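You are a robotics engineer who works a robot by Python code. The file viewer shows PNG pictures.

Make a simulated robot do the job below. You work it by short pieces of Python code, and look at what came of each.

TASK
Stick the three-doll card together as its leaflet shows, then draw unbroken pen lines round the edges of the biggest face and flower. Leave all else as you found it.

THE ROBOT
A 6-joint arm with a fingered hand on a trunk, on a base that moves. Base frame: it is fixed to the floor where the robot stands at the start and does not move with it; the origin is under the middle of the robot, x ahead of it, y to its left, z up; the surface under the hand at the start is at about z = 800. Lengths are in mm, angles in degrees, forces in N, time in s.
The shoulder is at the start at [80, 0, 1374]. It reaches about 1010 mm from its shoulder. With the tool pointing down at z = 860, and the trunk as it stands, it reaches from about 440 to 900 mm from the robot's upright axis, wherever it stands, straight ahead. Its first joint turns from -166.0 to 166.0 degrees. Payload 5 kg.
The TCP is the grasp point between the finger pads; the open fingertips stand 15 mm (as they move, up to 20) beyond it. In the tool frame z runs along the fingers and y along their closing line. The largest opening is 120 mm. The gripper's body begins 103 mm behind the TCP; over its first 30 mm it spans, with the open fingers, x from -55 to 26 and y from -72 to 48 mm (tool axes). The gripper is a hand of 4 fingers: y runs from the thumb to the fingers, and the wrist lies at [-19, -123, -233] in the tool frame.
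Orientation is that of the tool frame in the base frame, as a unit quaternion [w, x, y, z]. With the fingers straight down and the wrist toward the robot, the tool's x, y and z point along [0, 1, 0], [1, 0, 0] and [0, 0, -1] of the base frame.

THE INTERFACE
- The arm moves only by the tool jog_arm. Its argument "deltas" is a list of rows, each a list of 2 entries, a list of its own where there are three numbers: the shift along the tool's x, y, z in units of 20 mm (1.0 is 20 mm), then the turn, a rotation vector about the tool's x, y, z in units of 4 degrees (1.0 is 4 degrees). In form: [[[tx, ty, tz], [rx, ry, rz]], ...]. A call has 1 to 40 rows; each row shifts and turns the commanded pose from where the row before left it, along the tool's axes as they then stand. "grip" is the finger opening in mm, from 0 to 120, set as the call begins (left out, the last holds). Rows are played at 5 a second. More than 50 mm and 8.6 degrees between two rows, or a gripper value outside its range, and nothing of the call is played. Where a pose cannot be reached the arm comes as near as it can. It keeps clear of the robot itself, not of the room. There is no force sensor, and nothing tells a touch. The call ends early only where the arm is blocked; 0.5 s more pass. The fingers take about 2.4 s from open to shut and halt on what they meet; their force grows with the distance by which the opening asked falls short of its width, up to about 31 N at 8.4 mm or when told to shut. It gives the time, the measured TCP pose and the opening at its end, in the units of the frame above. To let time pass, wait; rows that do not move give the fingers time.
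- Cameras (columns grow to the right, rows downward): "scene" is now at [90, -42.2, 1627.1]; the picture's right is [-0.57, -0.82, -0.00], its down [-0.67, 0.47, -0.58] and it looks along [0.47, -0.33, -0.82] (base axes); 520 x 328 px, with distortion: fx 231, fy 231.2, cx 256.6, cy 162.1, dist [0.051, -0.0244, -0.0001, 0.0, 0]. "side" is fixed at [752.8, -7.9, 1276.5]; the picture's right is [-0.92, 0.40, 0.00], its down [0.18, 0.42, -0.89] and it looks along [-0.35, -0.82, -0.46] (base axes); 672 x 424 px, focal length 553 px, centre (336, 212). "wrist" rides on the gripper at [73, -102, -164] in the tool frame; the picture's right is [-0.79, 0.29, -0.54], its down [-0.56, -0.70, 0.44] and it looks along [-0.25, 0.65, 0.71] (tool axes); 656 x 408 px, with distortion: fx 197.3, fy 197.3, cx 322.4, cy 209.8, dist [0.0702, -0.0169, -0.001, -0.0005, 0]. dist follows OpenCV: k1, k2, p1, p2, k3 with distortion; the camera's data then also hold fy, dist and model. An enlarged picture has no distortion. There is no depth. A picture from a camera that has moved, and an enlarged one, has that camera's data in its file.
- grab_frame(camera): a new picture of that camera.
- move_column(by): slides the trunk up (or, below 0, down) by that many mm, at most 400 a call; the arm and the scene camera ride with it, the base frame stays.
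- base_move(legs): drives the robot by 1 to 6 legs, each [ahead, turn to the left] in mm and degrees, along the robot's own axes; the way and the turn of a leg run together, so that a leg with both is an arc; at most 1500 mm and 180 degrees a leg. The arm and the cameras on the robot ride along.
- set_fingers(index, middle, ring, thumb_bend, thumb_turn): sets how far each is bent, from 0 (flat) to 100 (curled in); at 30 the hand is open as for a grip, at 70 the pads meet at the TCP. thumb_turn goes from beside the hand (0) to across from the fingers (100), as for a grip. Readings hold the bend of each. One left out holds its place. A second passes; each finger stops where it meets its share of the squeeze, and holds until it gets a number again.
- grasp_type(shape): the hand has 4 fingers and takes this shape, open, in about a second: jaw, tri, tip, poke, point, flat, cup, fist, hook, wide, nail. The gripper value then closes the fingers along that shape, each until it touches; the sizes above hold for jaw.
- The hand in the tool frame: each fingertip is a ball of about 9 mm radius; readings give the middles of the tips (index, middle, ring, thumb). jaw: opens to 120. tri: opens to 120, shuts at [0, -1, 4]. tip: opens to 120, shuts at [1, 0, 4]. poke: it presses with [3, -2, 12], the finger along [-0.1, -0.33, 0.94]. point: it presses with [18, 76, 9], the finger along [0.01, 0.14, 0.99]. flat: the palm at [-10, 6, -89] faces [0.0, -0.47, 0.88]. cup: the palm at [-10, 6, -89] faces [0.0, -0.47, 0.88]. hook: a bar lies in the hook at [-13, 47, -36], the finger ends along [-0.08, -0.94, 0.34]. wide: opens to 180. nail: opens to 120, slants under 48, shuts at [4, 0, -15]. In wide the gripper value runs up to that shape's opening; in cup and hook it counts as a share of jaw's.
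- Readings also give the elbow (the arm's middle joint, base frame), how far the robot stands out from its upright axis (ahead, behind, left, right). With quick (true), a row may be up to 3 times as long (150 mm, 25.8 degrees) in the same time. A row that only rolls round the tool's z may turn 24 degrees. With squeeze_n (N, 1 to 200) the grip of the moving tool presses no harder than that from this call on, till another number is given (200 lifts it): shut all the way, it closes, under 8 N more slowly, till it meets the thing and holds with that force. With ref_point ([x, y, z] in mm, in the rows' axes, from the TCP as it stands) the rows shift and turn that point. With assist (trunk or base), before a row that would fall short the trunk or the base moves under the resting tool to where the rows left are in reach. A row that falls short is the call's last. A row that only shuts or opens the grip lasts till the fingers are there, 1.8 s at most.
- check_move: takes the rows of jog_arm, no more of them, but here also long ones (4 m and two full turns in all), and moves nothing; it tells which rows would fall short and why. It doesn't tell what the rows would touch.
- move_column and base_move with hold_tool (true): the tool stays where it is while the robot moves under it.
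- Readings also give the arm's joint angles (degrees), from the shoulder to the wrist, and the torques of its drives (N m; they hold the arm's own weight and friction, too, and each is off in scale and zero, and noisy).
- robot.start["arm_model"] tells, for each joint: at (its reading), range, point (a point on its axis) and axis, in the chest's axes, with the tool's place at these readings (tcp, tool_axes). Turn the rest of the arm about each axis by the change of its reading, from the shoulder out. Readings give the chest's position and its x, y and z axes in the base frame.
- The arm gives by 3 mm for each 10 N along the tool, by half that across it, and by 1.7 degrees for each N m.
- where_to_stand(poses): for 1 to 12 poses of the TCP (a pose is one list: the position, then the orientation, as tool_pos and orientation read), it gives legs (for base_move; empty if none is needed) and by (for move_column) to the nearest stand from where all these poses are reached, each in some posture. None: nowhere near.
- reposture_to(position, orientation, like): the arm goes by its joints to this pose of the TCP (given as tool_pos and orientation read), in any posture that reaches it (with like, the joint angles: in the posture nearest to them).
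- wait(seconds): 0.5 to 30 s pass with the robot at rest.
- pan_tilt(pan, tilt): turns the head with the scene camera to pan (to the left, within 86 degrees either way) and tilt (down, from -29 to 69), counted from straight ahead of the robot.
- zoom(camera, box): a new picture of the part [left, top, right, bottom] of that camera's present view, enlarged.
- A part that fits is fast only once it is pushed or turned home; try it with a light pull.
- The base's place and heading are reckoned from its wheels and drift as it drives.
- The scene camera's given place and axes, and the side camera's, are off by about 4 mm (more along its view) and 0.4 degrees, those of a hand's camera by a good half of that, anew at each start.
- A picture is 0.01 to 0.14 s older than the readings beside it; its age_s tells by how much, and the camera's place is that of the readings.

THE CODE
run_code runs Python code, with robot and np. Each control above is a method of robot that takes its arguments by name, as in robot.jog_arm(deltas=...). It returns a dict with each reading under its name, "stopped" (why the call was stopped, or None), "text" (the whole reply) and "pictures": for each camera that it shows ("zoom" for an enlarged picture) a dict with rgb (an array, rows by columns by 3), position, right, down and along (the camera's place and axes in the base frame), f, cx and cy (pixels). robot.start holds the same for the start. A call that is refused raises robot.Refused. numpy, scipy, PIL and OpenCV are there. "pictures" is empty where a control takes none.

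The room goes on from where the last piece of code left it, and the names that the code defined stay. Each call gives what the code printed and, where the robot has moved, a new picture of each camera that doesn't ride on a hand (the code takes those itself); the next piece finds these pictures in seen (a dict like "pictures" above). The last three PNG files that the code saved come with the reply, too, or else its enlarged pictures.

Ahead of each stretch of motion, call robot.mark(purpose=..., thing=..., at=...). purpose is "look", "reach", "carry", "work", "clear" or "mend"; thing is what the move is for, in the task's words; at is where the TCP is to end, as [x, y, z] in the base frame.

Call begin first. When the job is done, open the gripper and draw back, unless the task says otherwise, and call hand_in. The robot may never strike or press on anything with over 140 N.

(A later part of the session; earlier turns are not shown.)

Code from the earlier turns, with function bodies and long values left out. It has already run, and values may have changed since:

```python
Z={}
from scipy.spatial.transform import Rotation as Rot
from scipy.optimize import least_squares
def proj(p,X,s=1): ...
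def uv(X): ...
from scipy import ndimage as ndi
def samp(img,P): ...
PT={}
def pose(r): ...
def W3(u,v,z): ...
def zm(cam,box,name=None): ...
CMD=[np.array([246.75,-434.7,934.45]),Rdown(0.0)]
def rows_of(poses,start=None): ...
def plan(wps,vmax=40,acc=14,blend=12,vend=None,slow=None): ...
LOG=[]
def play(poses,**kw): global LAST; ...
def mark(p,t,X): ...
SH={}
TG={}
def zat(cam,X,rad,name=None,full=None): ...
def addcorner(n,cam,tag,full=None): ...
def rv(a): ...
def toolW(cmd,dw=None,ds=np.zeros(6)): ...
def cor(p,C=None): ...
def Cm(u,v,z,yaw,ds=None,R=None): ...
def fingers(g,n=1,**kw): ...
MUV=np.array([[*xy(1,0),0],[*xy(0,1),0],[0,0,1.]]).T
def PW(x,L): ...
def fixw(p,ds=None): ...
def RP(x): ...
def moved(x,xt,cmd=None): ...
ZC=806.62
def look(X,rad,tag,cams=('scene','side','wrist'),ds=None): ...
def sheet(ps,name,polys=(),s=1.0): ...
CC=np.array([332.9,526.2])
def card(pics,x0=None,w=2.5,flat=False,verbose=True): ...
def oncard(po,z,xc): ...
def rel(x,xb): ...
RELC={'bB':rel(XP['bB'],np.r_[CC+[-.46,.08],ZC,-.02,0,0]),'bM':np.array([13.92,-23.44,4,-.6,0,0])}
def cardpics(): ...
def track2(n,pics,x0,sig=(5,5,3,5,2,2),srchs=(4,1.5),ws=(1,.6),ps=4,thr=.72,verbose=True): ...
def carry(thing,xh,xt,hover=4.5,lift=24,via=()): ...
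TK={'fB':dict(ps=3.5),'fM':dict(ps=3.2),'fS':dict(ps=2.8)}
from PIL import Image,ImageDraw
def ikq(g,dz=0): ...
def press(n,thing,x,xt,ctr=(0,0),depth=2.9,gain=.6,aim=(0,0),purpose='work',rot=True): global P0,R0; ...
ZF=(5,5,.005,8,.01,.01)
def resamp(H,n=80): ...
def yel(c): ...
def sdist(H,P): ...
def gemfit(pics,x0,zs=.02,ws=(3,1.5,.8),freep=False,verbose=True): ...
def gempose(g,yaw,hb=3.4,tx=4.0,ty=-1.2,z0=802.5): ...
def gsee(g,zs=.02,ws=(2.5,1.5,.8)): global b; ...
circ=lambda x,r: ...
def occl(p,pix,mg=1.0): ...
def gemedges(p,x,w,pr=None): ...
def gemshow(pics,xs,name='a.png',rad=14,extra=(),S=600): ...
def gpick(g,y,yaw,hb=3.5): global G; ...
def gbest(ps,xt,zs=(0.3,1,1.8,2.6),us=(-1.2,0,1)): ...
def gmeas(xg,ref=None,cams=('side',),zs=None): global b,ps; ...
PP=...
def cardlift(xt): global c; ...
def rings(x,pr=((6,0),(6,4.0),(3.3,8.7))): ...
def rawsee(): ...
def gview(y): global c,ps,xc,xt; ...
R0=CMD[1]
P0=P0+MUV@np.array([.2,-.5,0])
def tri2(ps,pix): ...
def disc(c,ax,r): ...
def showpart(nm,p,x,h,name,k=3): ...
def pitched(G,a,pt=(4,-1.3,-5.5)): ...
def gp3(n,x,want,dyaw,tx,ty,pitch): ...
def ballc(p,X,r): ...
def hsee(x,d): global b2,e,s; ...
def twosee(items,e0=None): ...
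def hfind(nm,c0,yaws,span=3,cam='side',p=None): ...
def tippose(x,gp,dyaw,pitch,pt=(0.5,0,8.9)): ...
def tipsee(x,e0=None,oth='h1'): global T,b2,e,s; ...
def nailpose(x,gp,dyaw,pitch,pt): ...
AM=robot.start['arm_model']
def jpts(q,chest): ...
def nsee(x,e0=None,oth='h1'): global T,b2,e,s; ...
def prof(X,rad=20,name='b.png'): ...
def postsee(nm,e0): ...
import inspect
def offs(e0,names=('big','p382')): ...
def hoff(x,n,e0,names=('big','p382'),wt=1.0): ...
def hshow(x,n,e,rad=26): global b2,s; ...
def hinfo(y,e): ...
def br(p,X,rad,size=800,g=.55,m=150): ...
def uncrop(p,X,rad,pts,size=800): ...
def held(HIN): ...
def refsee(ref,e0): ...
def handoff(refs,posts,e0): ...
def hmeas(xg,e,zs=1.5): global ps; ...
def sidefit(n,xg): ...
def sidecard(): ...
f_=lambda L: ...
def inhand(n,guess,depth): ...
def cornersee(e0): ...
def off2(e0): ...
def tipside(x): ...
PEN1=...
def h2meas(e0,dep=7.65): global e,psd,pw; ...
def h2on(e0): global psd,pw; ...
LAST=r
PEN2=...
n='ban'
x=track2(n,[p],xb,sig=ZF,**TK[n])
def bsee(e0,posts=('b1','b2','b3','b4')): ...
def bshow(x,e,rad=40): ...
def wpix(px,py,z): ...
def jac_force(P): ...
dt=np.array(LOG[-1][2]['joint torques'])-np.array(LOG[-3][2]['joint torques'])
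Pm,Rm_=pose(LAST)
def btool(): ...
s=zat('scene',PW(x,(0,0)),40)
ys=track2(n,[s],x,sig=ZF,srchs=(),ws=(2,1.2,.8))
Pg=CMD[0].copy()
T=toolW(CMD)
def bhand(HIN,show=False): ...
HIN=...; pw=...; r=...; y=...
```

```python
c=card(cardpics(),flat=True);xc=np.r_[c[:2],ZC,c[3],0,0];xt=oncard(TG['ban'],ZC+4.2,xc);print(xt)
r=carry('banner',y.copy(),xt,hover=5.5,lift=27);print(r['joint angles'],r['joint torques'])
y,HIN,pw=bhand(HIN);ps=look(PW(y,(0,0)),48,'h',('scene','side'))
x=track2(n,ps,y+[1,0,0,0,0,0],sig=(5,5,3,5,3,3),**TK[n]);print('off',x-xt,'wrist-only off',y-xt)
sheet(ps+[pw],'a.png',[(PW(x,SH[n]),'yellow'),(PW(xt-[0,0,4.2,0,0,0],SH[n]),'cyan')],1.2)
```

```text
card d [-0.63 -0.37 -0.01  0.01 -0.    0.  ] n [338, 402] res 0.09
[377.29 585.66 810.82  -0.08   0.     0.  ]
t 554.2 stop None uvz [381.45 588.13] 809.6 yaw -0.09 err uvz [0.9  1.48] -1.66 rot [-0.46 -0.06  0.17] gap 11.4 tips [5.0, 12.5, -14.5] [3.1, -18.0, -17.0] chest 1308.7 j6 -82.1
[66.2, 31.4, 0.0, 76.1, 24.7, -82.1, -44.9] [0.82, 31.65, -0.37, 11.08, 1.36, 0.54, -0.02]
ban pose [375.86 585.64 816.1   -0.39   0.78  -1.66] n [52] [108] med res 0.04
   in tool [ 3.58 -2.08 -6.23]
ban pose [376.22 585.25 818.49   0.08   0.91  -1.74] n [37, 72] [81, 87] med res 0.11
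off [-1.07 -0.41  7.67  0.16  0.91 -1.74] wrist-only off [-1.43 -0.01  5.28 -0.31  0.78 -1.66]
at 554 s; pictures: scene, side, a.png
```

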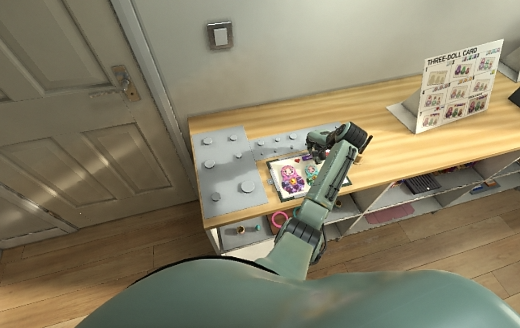

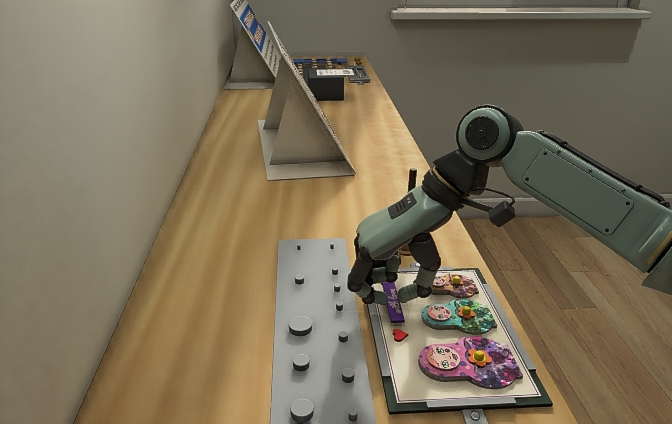

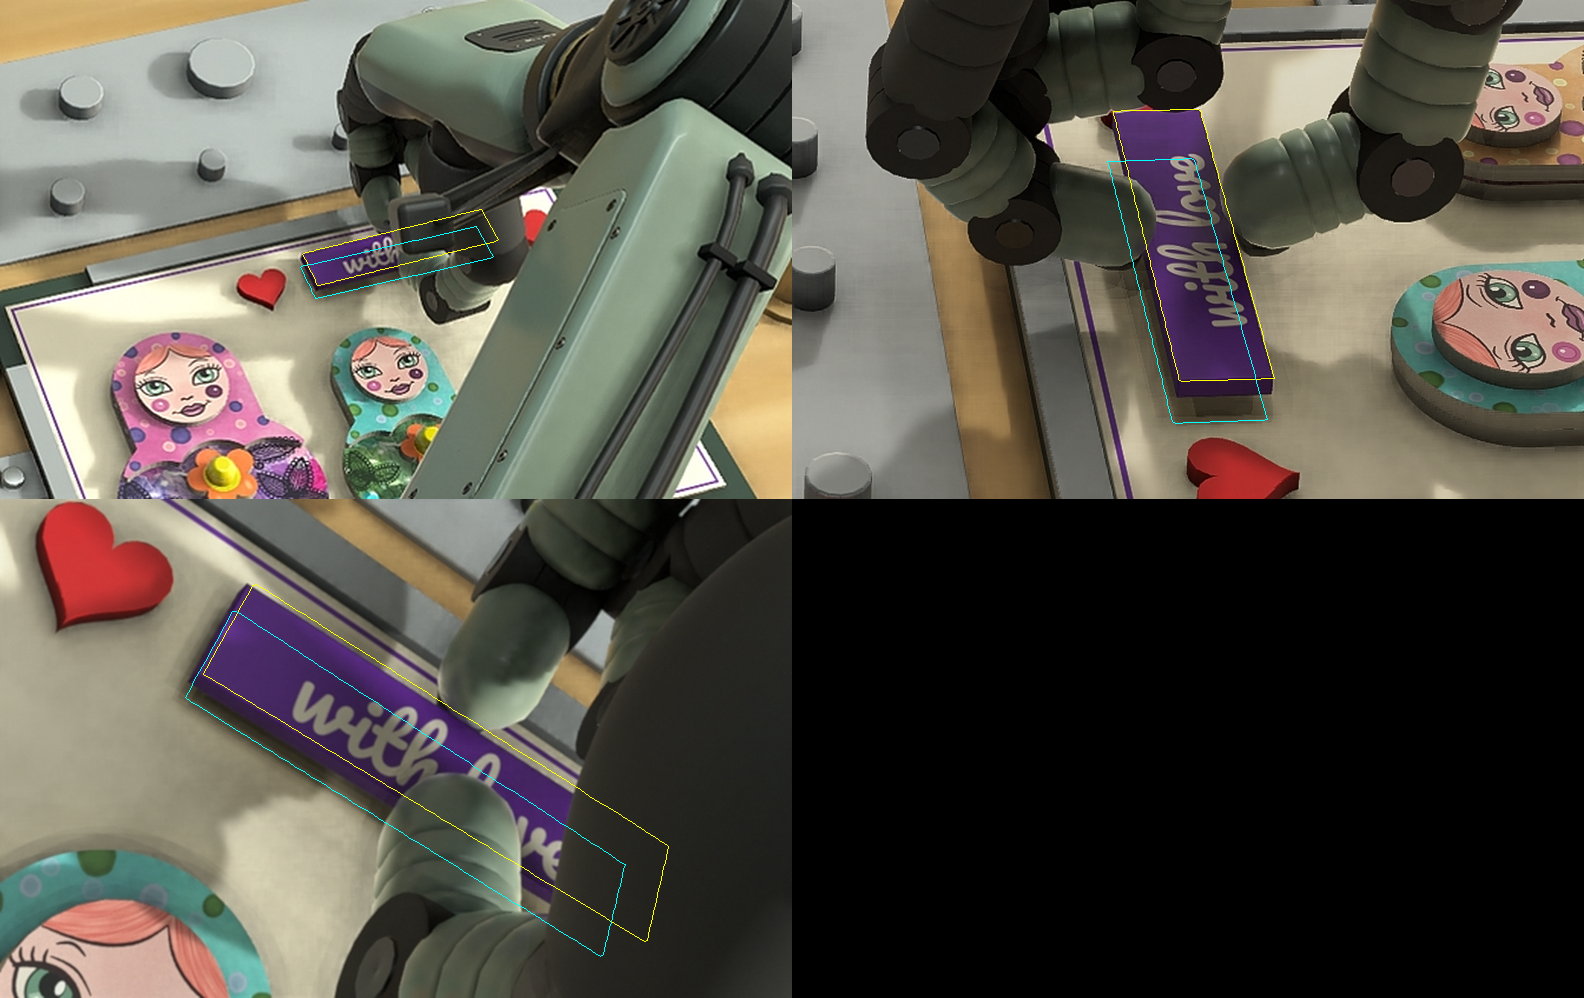

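```python
y=x.copy();y[4]=0;y[5]=-1.5;E=moved(y,xt+[-.15,0,1.9,0,0,0]);pl=plan([E],vmax=2.4,acc=2.5);r=play(pl+[pl[-1]]);print(r['joint torques'])
y,HIN,pw=bhand(HIN);ps=look(PW(y,(0,0)),48,'h',('scene','side'))
x=track2(n,ps,xt+[0,0,1.9,0,0,0],sig=(5,5,3,5,3,3),**TK[n]);print('off',x-xt)
sheet(ps,'a.png',[(PW(x,SH[n]),'yellow'),(PW(xt-[0,0,4.2,0,0,0],SH[n]),'cyan')],1.2)
```

```text
t 555.3 stop None uvz [382.58 588.84] 806.2 yaw -0.16 err uvz [1.31 1.78] 0.78 rot [-0.34 -0.16  0.2 ] gap 11.4 tips [5.0, 12.5, -14.5] [3.1, -18.0, -17.0] chest 1308.7 j6 -82.0
[0.48, 31.55, -0.46, 10.91, 1.63, 0.52, -0.12]
ban pose [376.76 586.15 810.23  -0.64   0.51  -0.39] n [52] [107] med res 0.04
   in tool [ 3.53 -1.97 -6.12]
ban pose [376.68 585.63 813.27   0.02   1.08  -0.37] n [41, 73] [104, 78] med res 0.1
off [-0.6  -0.02  2.45  0.1   1.08 -0.37]
at 555 s; pictures: scene, side, a.png
```

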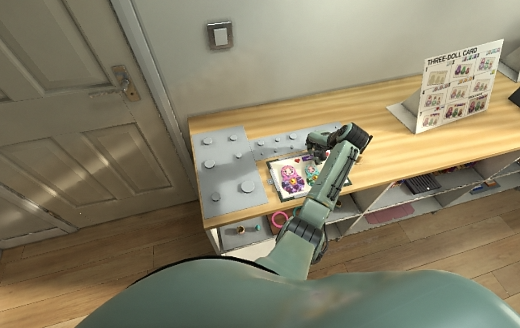

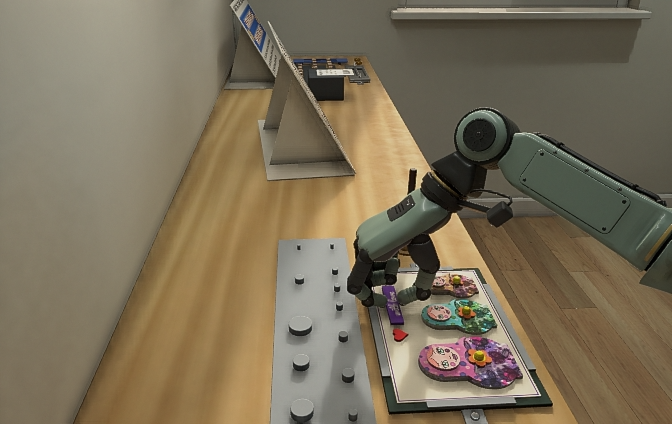

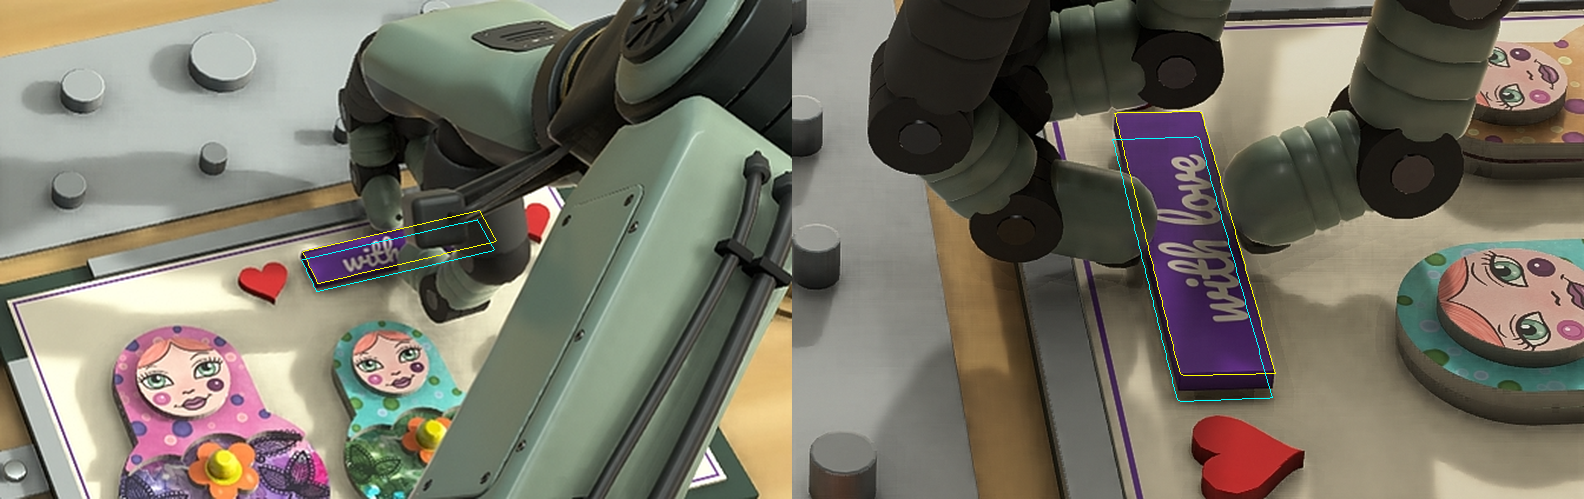

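```python
r=press(n,'banner',x,xt,ctr=(0,0),depth=3.7,gain=.6,rot=False)
def bmeas(xg):
    global ps
    ps=look(PW(xg,(0,0)),48,'h',('scene','side'));x=track2(n,ps,xg,sig=(5,5,3,5,3,3),**TK[n]);print('off',x-xt);return x
x=bmeas(xt.copy());cp0=card(cardpics());print('on card',rel(x,cp0)-np.r_[TG['ban'][:2]-CC,4.2,TG['ban'][2],0,0]);rl0=rel(x,cp0)
sheet(ps,'a.png',[(PW(x,SH[n]),'yellow'),(PW(xt-[0,0,4.2,0,0,0],SH[n]),'cyan')],1.2)
```

```text
t 557.2 stop None uvz [383.92 588.35] 801.6 yaw -0.16 err uvz [2.28 1.28] 2.33 rot [-0.43 -0.23  0.2 ] gap 11.9 tips [5.7, 13.1, -15.0] [3.1, -18.0, -17.0] chest 1308.7 j6 -81.2
[0.4, 27.57, -0.25, 9.57, 0.75, 0.25, -0.11]
ban pose [377.97 585.25 810.67   0.06   0.39  -0.06] n [41, 72] [95, 90] med res 0.11
off [ 0.69 -0.41 -0.15  0.14  0.39 -0.06]
card d [-0.6  -0.48 -0.03  0.   -0.05  0.02] n [303, 221] res 0.08
on card [ 0.65 -0.3  -0.05  0.14  0.44 -0.08]
at 557 s; pictures: scene, side, a.png
```

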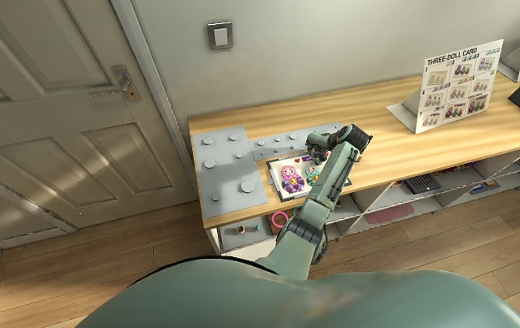

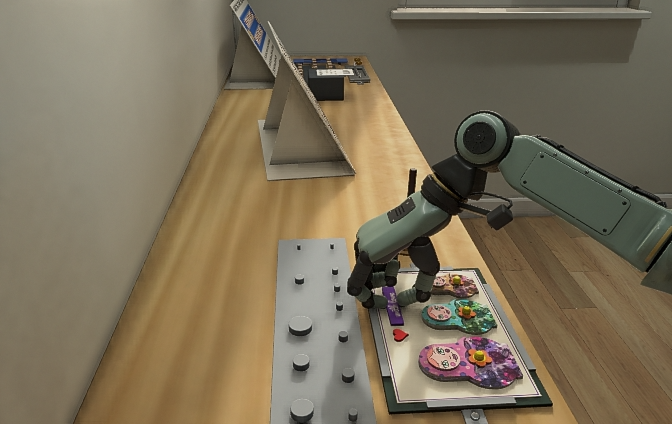

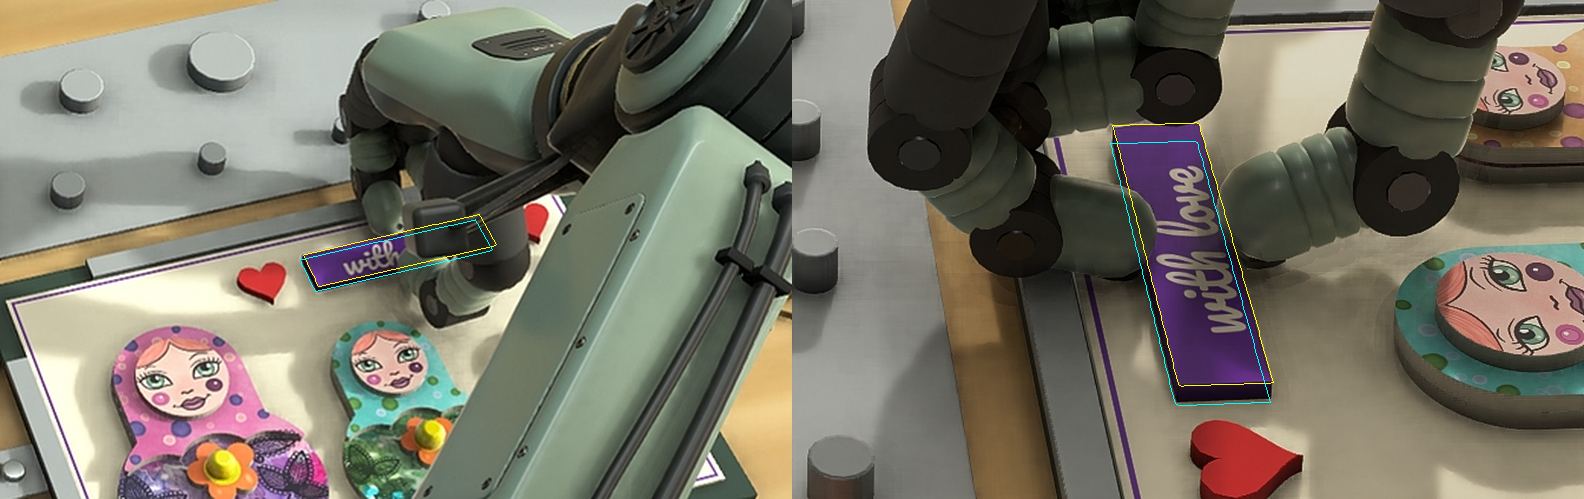

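```python
Xh=PW(xt,(0,0))
for i,z in enumerate((.7,1.7,2.5)):
    r=play([(P0+[0,0,d],R0) for d in((-2.3,-.9) if i==0 else ())+(z,z)],grip=0,squeeze_n=2);print(r['joint torques'])
    x=bmeas(x);c=card(cardpics());dl=(PW(c,uv(Xh)-CC)-PW(cp0,uv(Xh)-CC));rl=rel(x,c);print(z,'banner on card',rl-rl0,'card here',uv(dl),dl[2].round(2))
    if dl[2]>.4 or (rl-rl0)[2]>.6:break
sheet(ps,'a.png',[(PW(x,SH[n]),'yellow')],1.2)
```

```text
t 558.5 stop None uvz [383.19 588.31] 802.3 yaw -0.22 err uvz [1.55 1.24] -1.37 rot [-0.25 -0.1   0.13] gap 10.1 tips [5.7, 13.6, -13.8] [2.1, -17.7, -17.7] chest 1309.5 j6 -81.8
[0.9, 31.9, -0.15, 10.95, 1.43, 0.41, 0.05]
ban pose [377.82 585.25 811.3    0.01   0.67   0.07] n [42, 73] [104, 98] med res 0.11
off [ 0.54 -0.4   0.48  0.08  0.67  0.07]
card d [-0.67 -0.49  0.26  0.01  0.15  0.02] n [303, 225] res 0.08
0.7 banner on card [-0.08  0.03  0.13 -0.06  0.07  0.12] card here [-0.07 -0.01] 0.5
at 559 s; pictures: scene, side, a.png
```

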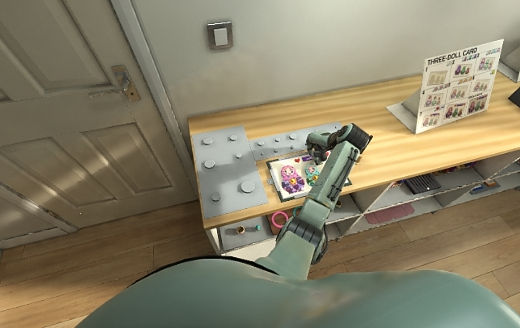

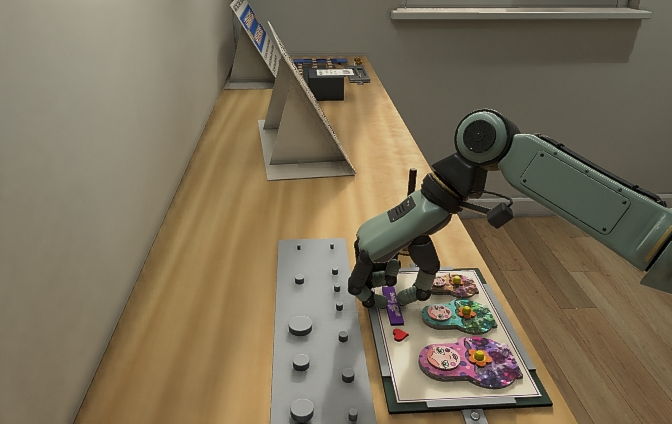

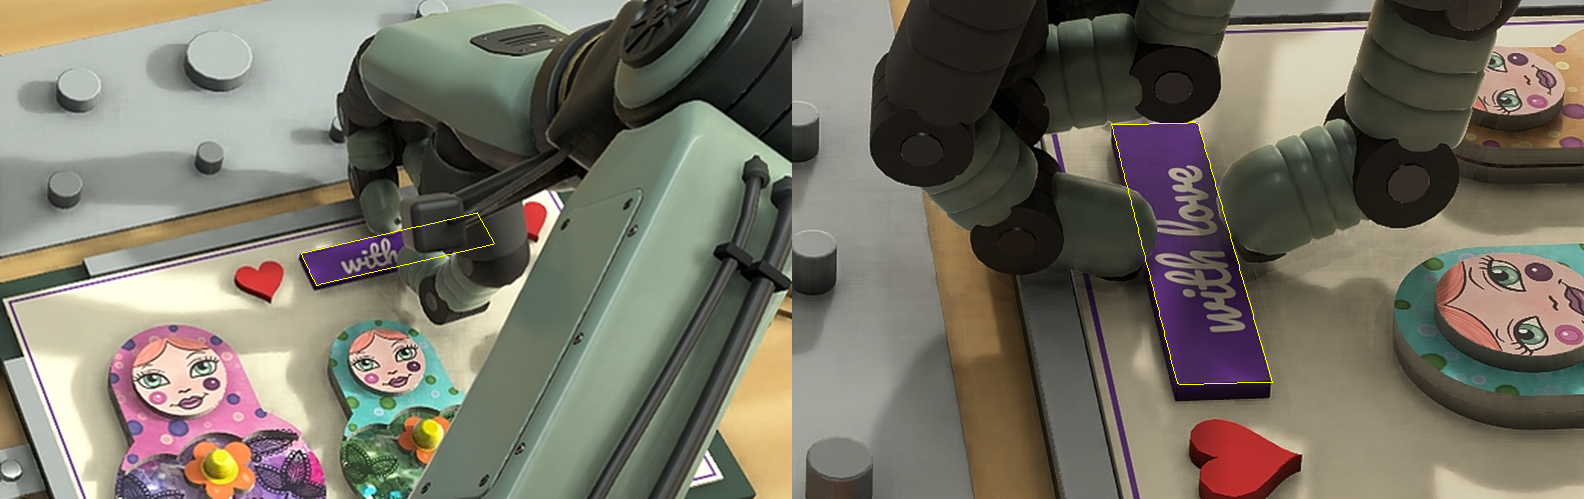

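```python
r=play([(P0+[0,0,1.6],R0)]*2);print(r['joint torques'])
x=bmeas(x);c=card(cardpics());dl=(PW(c,uv(Xh)-CC)-PW(cp0,uv(Xh)-CC));rl=rel(x,c);print('banner on card',rl-rl0,'card here',uv(dl),dl[2].round(2))
p=zat('side',W3(550,531,880),85);Image.fromarray(p['rgb']).save('a.png')
```

```text
t 559.1 stop None uvz [382.65 588.34] 804.0 yaw -0.06 err uvz [1.01 1.26] -0.57 rot [-0.34 -0.16  0.29] gap 10.0 tips [5.7, 13.6, -13.8] [2.1, -17.7, -17.7] chest 1309.5 j6 -81.8
[0.33, 31.86, -0.36, 10.8, 1.85, 0.35, -0.01]
ban pose [377.79 585.4  811.56   0.07   0.43   0.05] n [42, 74] [107, 91] med res 0.1
off [ 0.5  -0.26  0.74  0.15  0.43  0.05]
card d [-0.63 -0.39  0.41  0.06  0.25  0.01] n [303, 225] res 0.09
banner on card [-0.1   0.03  0.13 -0.04 -0.26  0.12] card here [-0.08  0.14] 0.76
at 559 s; pictures: scene, side, a.png
```

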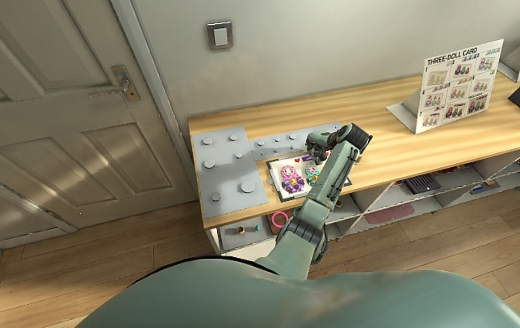

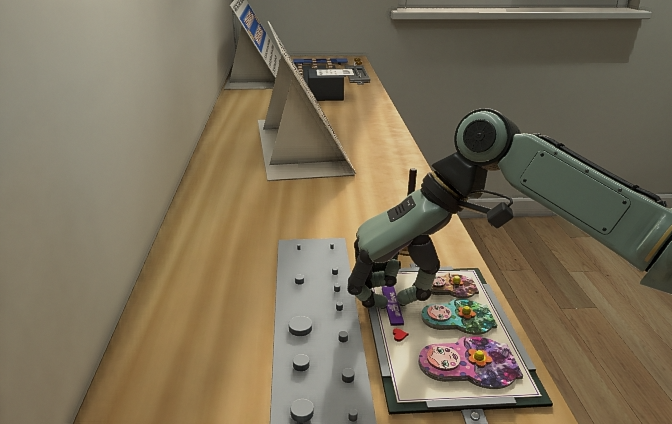

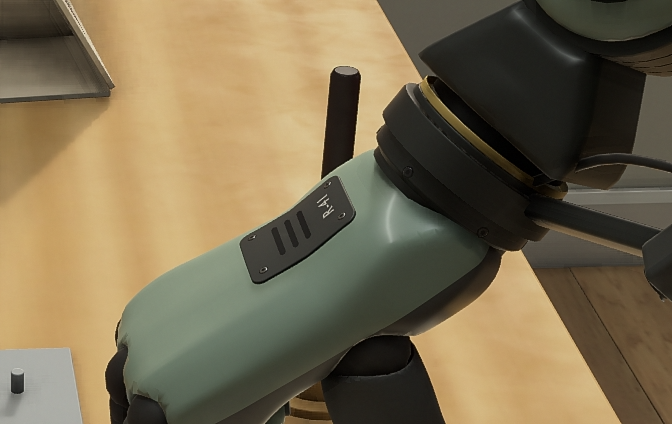

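```python
a=zm('scene',[405,35,515,140]);Image.fromarray(a['rgb']).resize((a['rgb'].shape[1]*2,a['rgb'].shape[0]*2),Image.LANCZOS).save('a.png')
a=zm('scene',[405,85,492,140]);Image.fromarray(a['rgb']).resize((a['rgb'].shape[1]*2,a['rgb'].shape[0]*2),Image.LANCZOS).save('b.png')
print(list(Z.keys())[:60]);print(type(PP),len(PP))
```

```text
['leaf', 'parts', 'left', 'l1', 'l2', 'l3', 'p1', 'p2', 'p3', 's1', 's2', 's3', 'c1', 'pen1', 'c2', 'pen2', 'sign', 'hand1', 'wa', 'wb', 'cardB', 'cardT', 'w1', 'sc1', 'w1bB', 'w1bM', 'w1scS', 'w1scM', 'w1flS', 'w1flB', 'w1flM', 'w1cTL', 'w1cTR', 'sc1cBR', 'sc1cBL', 'w2', 'sc2', 'g24', 'g44', 'g56', 'g66', 'sc3', 'w3', 'hBscene', 'hBside', 'hBwrist', 'wM', 'hscene', 'hside', 'hwrist', 'rcTL', 'rcTR', 'rcBR', 'rcBL', 's4', 'kscene', 'kside', 'k', 'kwrist']
<class 'list'> 6
at 559 s; pictures: a.png, b.png
```

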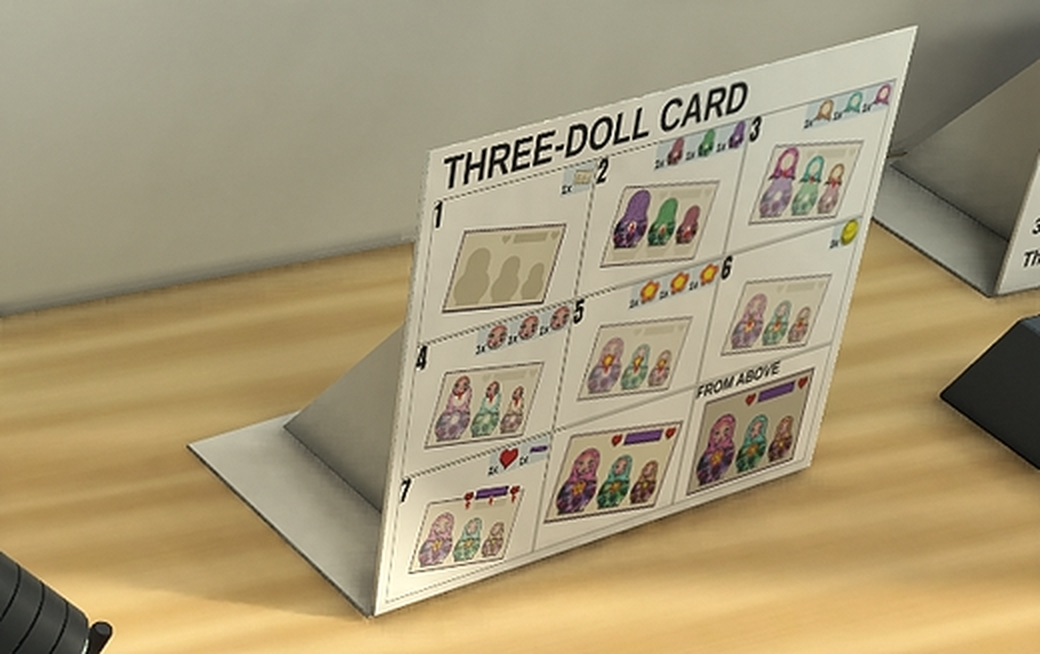

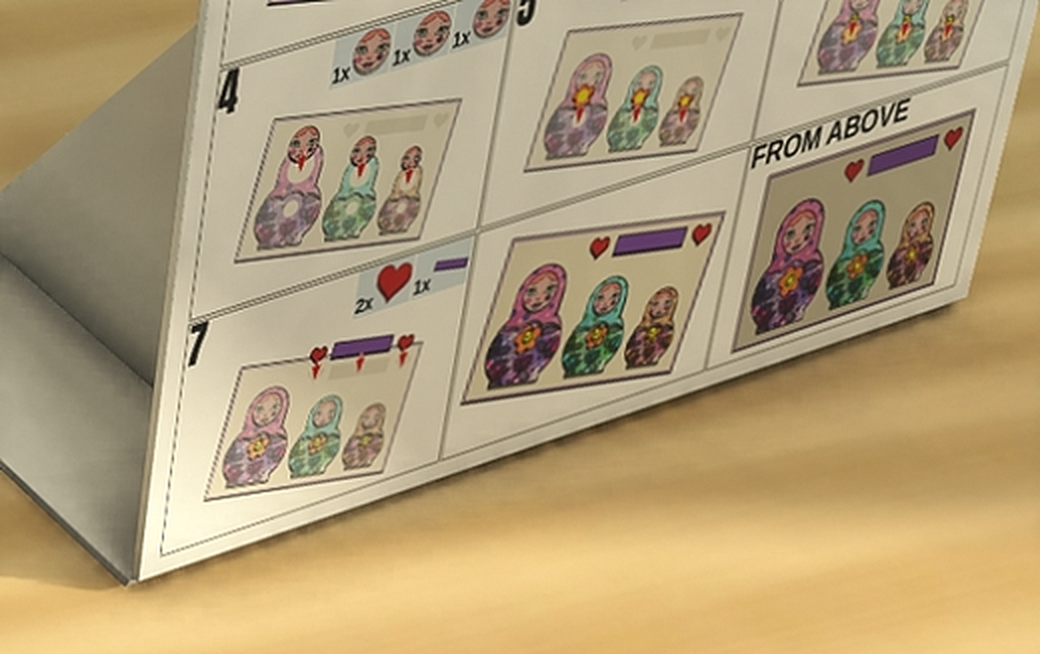

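```python
L=SH['flB'];rr=np.linalg.norm(L,axis=1);aa=np.degrees(np.arctan2(L[:,1],L[:,0]));print(np.c_[aa,rr][::3].round(1).tolist())
print(RELC['gB'],RELC['flB'],RELC['fB'],np.linalg.norm(SH['fB'],axis=1).mean())
for i,p in enumerate(PP):print(i,p['cam'],p['rgb'].shape,np.round(uv(cor(p)['position'])),cor(p)['position'][2])
def penpoly(top,bot,r=6):
    return [(circ(np.r_[top,0,0,0],r),'yellow'),(circ(np.r_[bot,0,0,0],r),'yellow')]
sheet([PEN1[0],PEN2[0],PEN1[1],PEN2[1]]+PP[:2],'a.png',[(circ(np.r_[550.3,531.4,841,0,0,0],7),'cyan'),(circ(np.r_[550.3,531.4,841,0,0,0],17),'cyan'),(circ(np.r_[550.3,531.4,941,0,0,0],6),'yellow')],1.1)
```

```text
[[102.1, 13.8], [108.4, 13.9], [114.6, 13.7], [120.8, 13.2], [126.8, 12.6], [132.6, 11.7], [138.5, 10.7], [144.5, 11.3], [149.9, 12.3], [155.3, 13.2], [161.1, 13.9], [166.9, 14.3], [172.9, 14.5], [178.9, 14.5], [-175.2, 14.2], [-169.3, 13.7], [-163.7, 12.9], [-158.4, 11.9], [-153.5, 10.7], [-147.0, 9.9], [-141.8, 10.9], [-137.4, 12.2], [-132.4, 13.2], [-127.2, 14.1], [-121.8, 14.7], [-116.1, 15.1], [-110.4, 15.2], [-104.7, 15.0], [-99.0, 14.7], [-93.5, 14.0], [-88.3, 13.2], [-83.4, 12.1], [-78.8, 10.9], [-72.8, 10.9], [-68.3, 12.1], [-63.2, 13.1], [-57.8, 14.0], [-52.3, 14.6], [-46.6, 15.0], [-40.9, 15.1], [-35.1, 14.9], [-29.4, 14.6], [-23.9, 13.9], [-18.7, 13.0], [-13.8, 11.9], [-9.7, 10.6], [-4.4, 10.7], [-1.5, 12.1], [2.3, 13.4], [6.7, 14.5], [11.7, 15.3], [16.8, 15.8], [22.1, 16.2], [27.4, 16.2], [32.8, 16.0], [38.0, 15.5], [43.0, 14.8], [47.8, 13.8], [52.2, 12.7], [55.7, 11.4], [58.7, 10.0], [67.3, 9.8], [74.1, 10.6], [79.9, 11.7], [85.8, 12.5], [91.8, 13.2], [98.0, 13.7]]
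[-72.22 -26.83   8.     0.     0.     0.  ] [-71.62 -27.28   8.    -0.06   0.     0.  ] [-73.09  17.39  12.    -0.32   0.     0.  ] 19.571019123252686
0 scene (327, 520, 3) [  8. 105.] 1488.5585215201475
1 side (424, 672, 3) [-242.  712.] 1275.0386926025174
2 scene (327, 520, 3) [  8. 105.] 1488.5585215201475
3 side (424, 672, 3) [-242.  712.] 1275.0386926025174
4 scene (327, 520, 3) [  8. 105.] 1488.5585215201475
5 side (424, 672, 3) [-242.  712.] 1275.0386926025174
at 559 s; pictures: a.png
```

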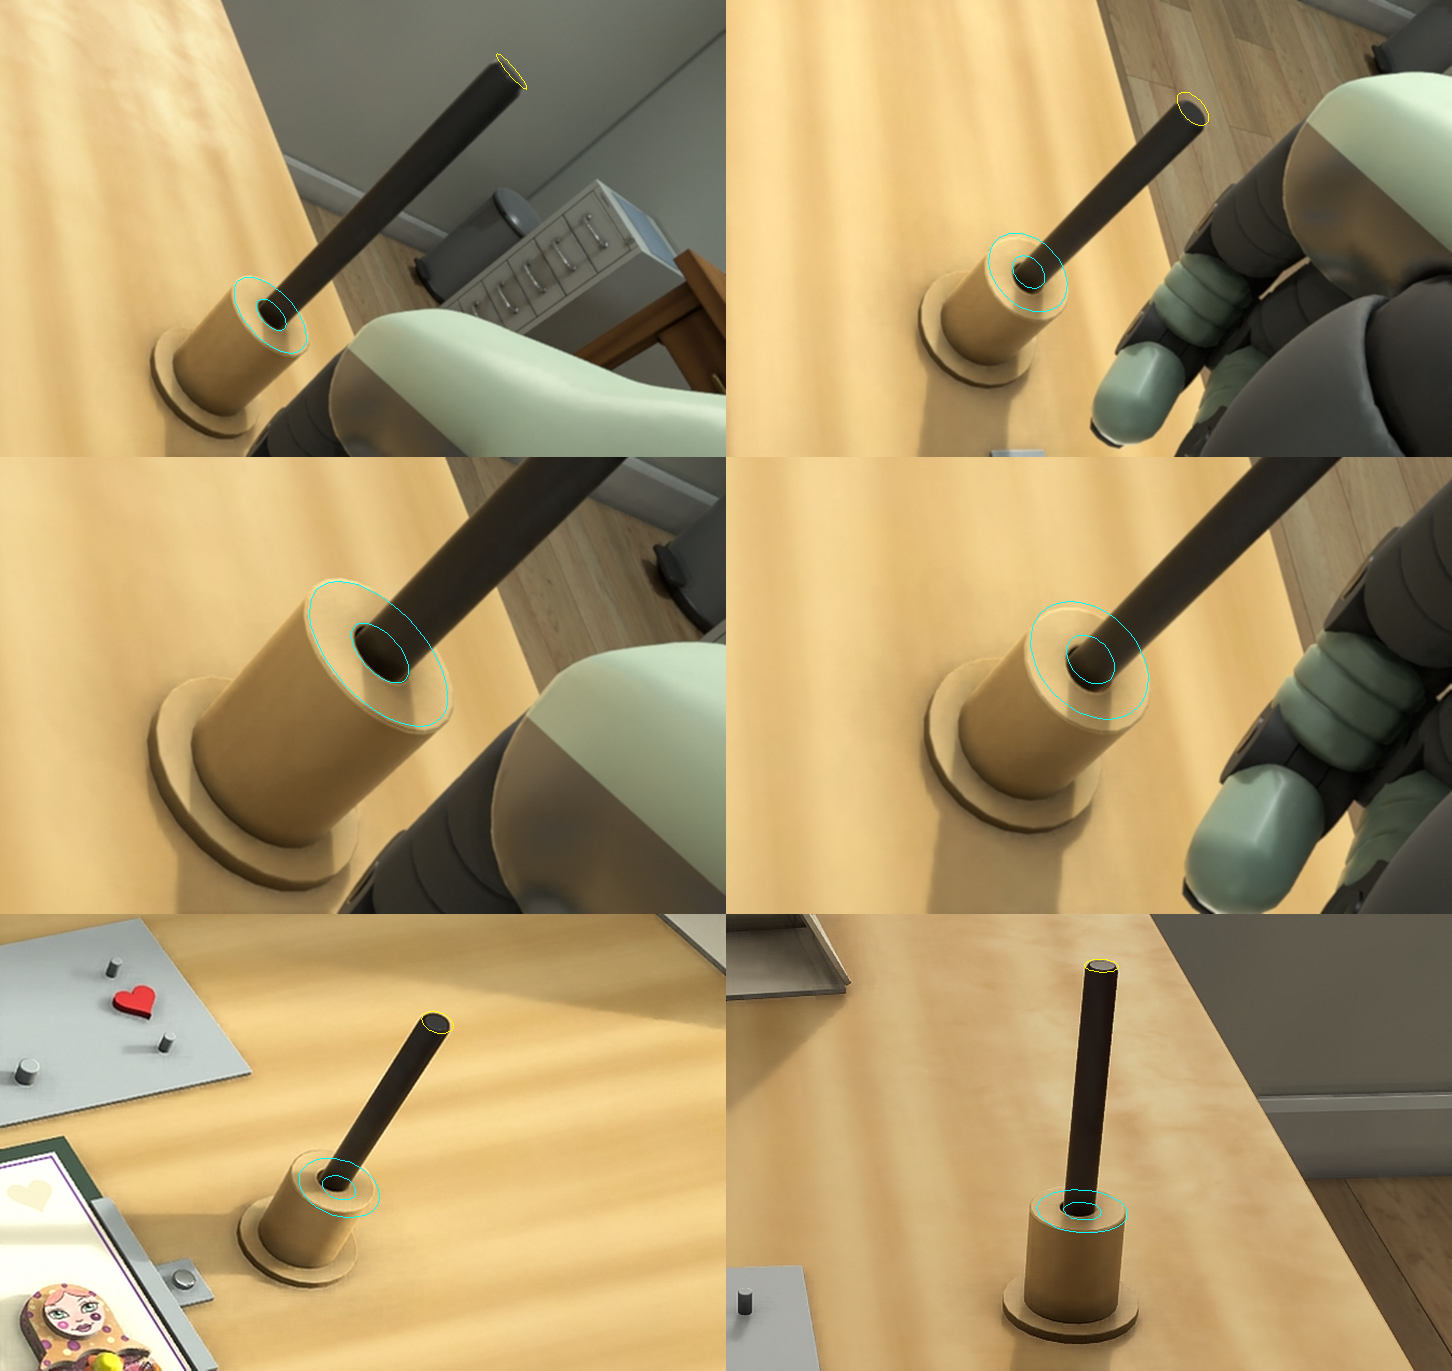

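```python
Gh=Cm(548.5,532.5,974,-20);print(ikq(Gh),ikq(Cm(550,531,860,-20)),ikq(Cm(260,500,872,-20)),ikq(Cm(260,560,876,-20)))
mark('clear','banner',P0+[0,0,40])
r=play([(P0+[0,0,d],R0) for d in(.5,-.4)])
r=play([(P0+[0,0,d],R0) for d in(-.4,-.2,1.2,4,9)],grip=17.5,squeeze_n=8)
mark('reach','pen',Cm(550,531,862,-20)[0])
pl=plan([(P0+[0,0,45],R0),Cm(452,566,962,-14),Gh],vmax=42,acc=14,blend=14);pl.append(pl[-1])
c=robot.check_move(deltas=rows_of(pl));assert 'every row is in reach' in c['text'],c['text']
r=play(pl)
c=card(cardpics(),flat=True);xc=np.r_[c[:2],ZC,c[3],0,0];xt=oncard(TG['ban'],ZC+4.2,xc);x=bmeas(xt.copy());RELC['ban']=rel(x,xc)
sheet([zm('side',[355,262,565,424]),zat('scene',W3(333,526,807),115),zat('side',W3(550,531,890),90),zat('scene',W3(550,531,890),90)],'a.png',[],1.2)
```

```text
(array([ 78.,  49.,   0.,  72.,  22., -90., -33.]), np.float64(0.0)) (array([ 78.,  43.,   0.,  62.,  23., -76., -39.]), np.float64(0.0)) (array([ 61.,  11.,   0., 119.,  13., -95., -16.]), np.float64(0.0)) (array([ 55.,  17.,   0., 111.,  10., -92., -13.]), np.float64(0.0))
t 559.6 stop None uvz [382.07 587.28] 803.1 yaw -0.06 err uvz [0.43 0.21] 0.53 rot [-0.34 -0.16  0.29] gap 9.7 tips [5.7, 13.6, -13.8] [2.7, -17.9, -16.3] chest 1309.5 j6 -81.7
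t 561.7 stop None uvz [382.42 587.19] 811.3 yaw -0.06 err uvz [0.78 0.12] -0.67 rot [-0.34 -0.16  0.29] gap 18.6 tips [4.5, 18.4, -14.1] [1.8, -19.2, -17.3] chest 1309.5 j6 -82.8
t 564.1 stop None uvz [548.66 531.83] 975.7 yaw -19.52 err uvz [-0.47  0.04] -0.29 rot [0.07 0.07 0.36] gap 19.1 tips [4.5, 18.4, -14.1] [1.8, -19.2, -17.3] chest 1309.5 j6 -89.9
card d [-0.9  -0.45  0.    0.03 -0.    0.  ] n [354, 402] res 0.1
ban pose [377.65 585.3  810.34  -0.03   0.15   0.05] n [78, 70] [197, 86] med res 0.06
off [ 0.65 -0.29 -0.48  0.03  0.15  0.05]
at 564 s; pictures: scene, side, a.png
```

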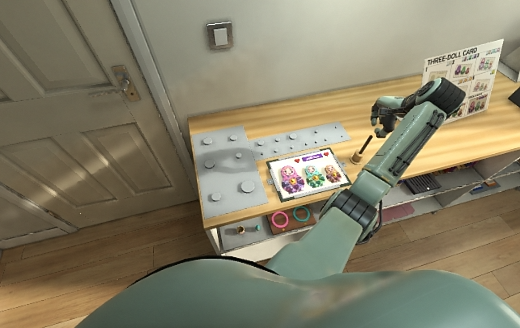

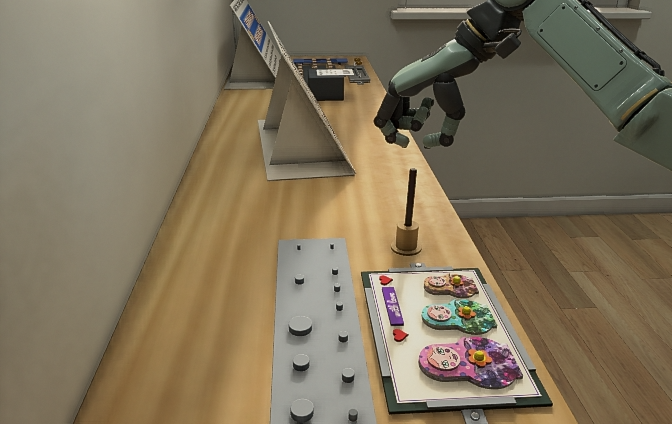

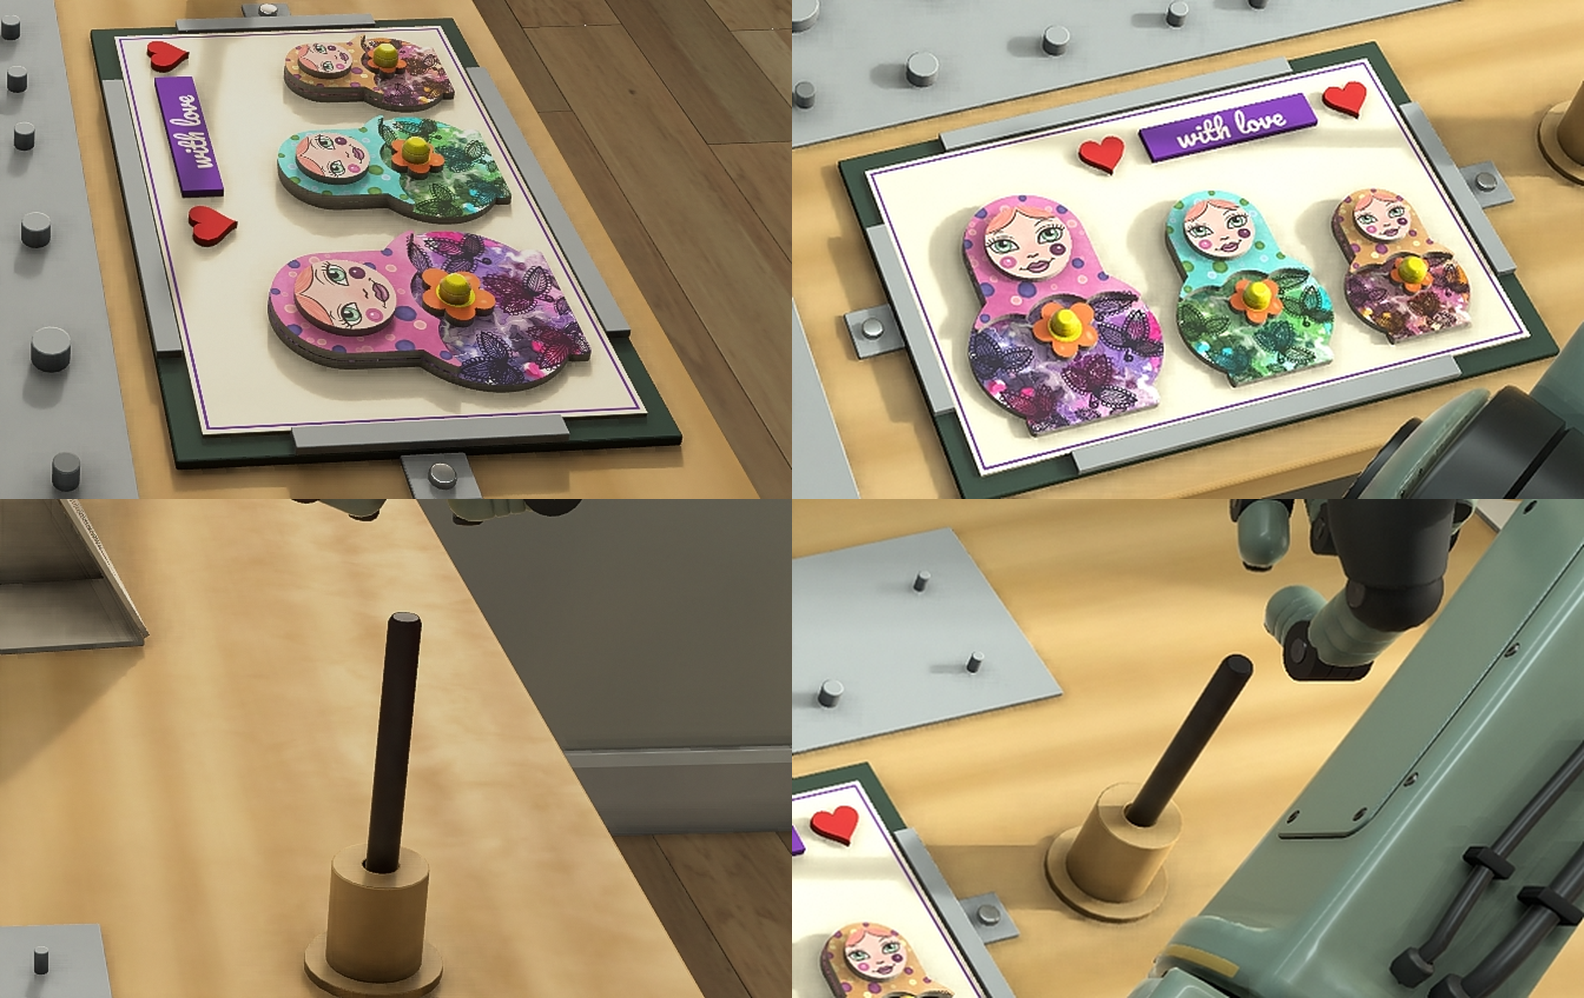

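```python
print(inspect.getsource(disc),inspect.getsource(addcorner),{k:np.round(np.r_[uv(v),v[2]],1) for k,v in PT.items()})
cs=card([zm('side',[355,262,565,424])],flat=True);cc_=card([zat('scene',W3(333,526,807),115)],flat=True)
def cyl_edges(p,A,B,r,ts,w=2.5):
    """silhouette edges of a dark cylinder; returns planes through the camera"""
    c=cor(p);out=[];ax=(B-A)/np.linalg.norm(B-A);H,Wd=p['rgb'].shape[:2]
    for t in ts:
        X=A+(B-A)*t;nrm=np.cross(ax,X-c['position']);nrm/=np.linalg.norm(nrm);o=[]
        for sg in(-1,1):
            ss=np.arange(-w,w+.01,.05);pix=proj(c,X+np.outer(sg*(r+ss),nrm))
            if not((pix>2).all() and (pix[:,0]<Wd-2).all() and (pix[:,1]<H-2).all()):break
            g=samp(p['rgb'],pix).astype(float).mean(-1);dg=ndi.gaussian_filter1d(g,5,order=1);k=dg.argmax()
            if dg[k]/.05<10 or g[:15].mean()>80 or k<6 or k>len(ss)-7:break
            o.append(sg*(r+ss[k]))
        if len(o)==2:out.append((c['position'],X+nrm*(o[0]+o[1])/2,(o[1]-o[0])/2))
    return out
def penfit(pics,A,B,ts,r=6,it=2,w=2.5):
    A=A.copy();B=B.copy()
    for k in range(it):
        M=[cyl_edges(p,A,B,r,ts,w if k==0 else 1.2) for p in pics];Q=sum(M,[]);O=np.array([m[0] for m in Q]);D=np.array([m[1]-m[0] for m in Q])
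        def f(y):
            a=A+[y[0],y[1],0];b=B+[y[2],y[3],0];nn=np.cross(D,b-a);nn/=np.linalg.norm(nn,axis=1)[:,None];return np.r_[np.sum((a-O)*nn,1),y*.01]
        s=least_squares(f,np.zeros(4),loss='soft_l1',f_scale=.2);A=A+[s.x[0],s.x[1],0];B=B+[s.x[2],s.x[3],0]
    print('pen A',uv(A),A[2].round(1),'B',uv(B),B[2].round(1),'n',[len(m) for m in M],'r',[np.median([a[2] for a in m]).round(2) for m in M if m],'res',np.abs(s.fun).mean().round(2));return A,B
pp=[zat('side',W3(550,531,890),60),zat('scene',W3(550,531,890),60)]
A_,B_=penfit(pp,W3(550.3,531.4,845),W3(550.3,531.4,940),np.linspace(.05,.93,30))
tops=[zat('side',B_,14),zat('scene',B_,14)];hold=[zat('side',A_,24),zat('scene',A_,24)]
sheet(tops+hold,'a.png',[(circ(np.r_[uv(B_),940.5,0,0,0],4.8),'yellow'),(circ(np.r_[550.2,532,842,0,0,0],7),'cyan'),(circ(np.r_[550.2,532,842,0,0,0],17.5),'cyan')],1.2)
```

```text
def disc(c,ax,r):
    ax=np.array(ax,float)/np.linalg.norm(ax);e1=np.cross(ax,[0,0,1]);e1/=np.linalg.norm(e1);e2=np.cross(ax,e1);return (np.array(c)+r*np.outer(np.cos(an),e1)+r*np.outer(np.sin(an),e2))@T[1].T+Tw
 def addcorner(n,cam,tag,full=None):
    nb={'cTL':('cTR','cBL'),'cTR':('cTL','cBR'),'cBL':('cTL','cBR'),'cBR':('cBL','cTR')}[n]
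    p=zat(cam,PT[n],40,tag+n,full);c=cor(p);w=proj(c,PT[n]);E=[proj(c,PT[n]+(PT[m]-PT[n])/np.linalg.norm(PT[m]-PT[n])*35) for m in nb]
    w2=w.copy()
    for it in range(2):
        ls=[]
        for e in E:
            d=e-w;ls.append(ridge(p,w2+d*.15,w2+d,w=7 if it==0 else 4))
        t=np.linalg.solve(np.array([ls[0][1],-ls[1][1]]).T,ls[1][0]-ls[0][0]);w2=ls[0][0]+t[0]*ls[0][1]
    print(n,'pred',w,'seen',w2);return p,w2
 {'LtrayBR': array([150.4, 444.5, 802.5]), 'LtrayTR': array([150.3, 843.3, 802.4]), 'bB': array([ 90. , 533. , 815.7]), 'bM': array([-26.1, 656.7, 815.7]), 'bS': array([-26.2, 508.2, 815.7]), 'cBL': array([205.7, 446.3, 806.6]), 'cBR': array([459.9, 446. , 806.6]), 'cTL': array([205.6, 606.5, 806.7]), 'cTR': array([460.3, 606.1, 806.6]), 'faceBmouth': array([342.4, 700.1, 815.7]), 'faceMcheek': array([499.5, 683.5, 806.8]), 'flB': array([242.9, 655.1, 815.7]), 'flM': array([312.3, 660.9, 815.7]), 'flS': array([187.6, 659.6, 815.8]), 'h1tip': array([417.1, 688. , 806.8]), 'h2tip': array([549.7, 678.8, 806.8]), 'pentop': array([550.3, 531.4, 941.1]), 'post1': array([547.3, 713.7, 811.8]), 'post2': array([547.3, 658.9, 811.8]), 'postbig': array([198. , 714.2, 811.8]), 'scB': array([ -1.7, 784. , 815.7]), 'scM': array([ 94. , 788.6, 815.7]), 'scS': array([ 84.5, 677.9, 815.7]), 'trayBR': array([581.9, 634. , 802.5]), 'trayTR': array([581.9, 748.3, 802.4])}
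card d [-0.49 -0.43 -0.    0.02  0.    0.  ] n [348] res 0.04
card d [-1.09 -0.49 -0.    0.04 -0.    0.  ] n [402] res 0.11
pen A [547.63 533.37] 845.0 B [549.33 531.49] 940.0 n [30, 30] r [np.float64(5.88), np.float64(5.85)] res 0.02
at 564 s; pictures: a.png
```

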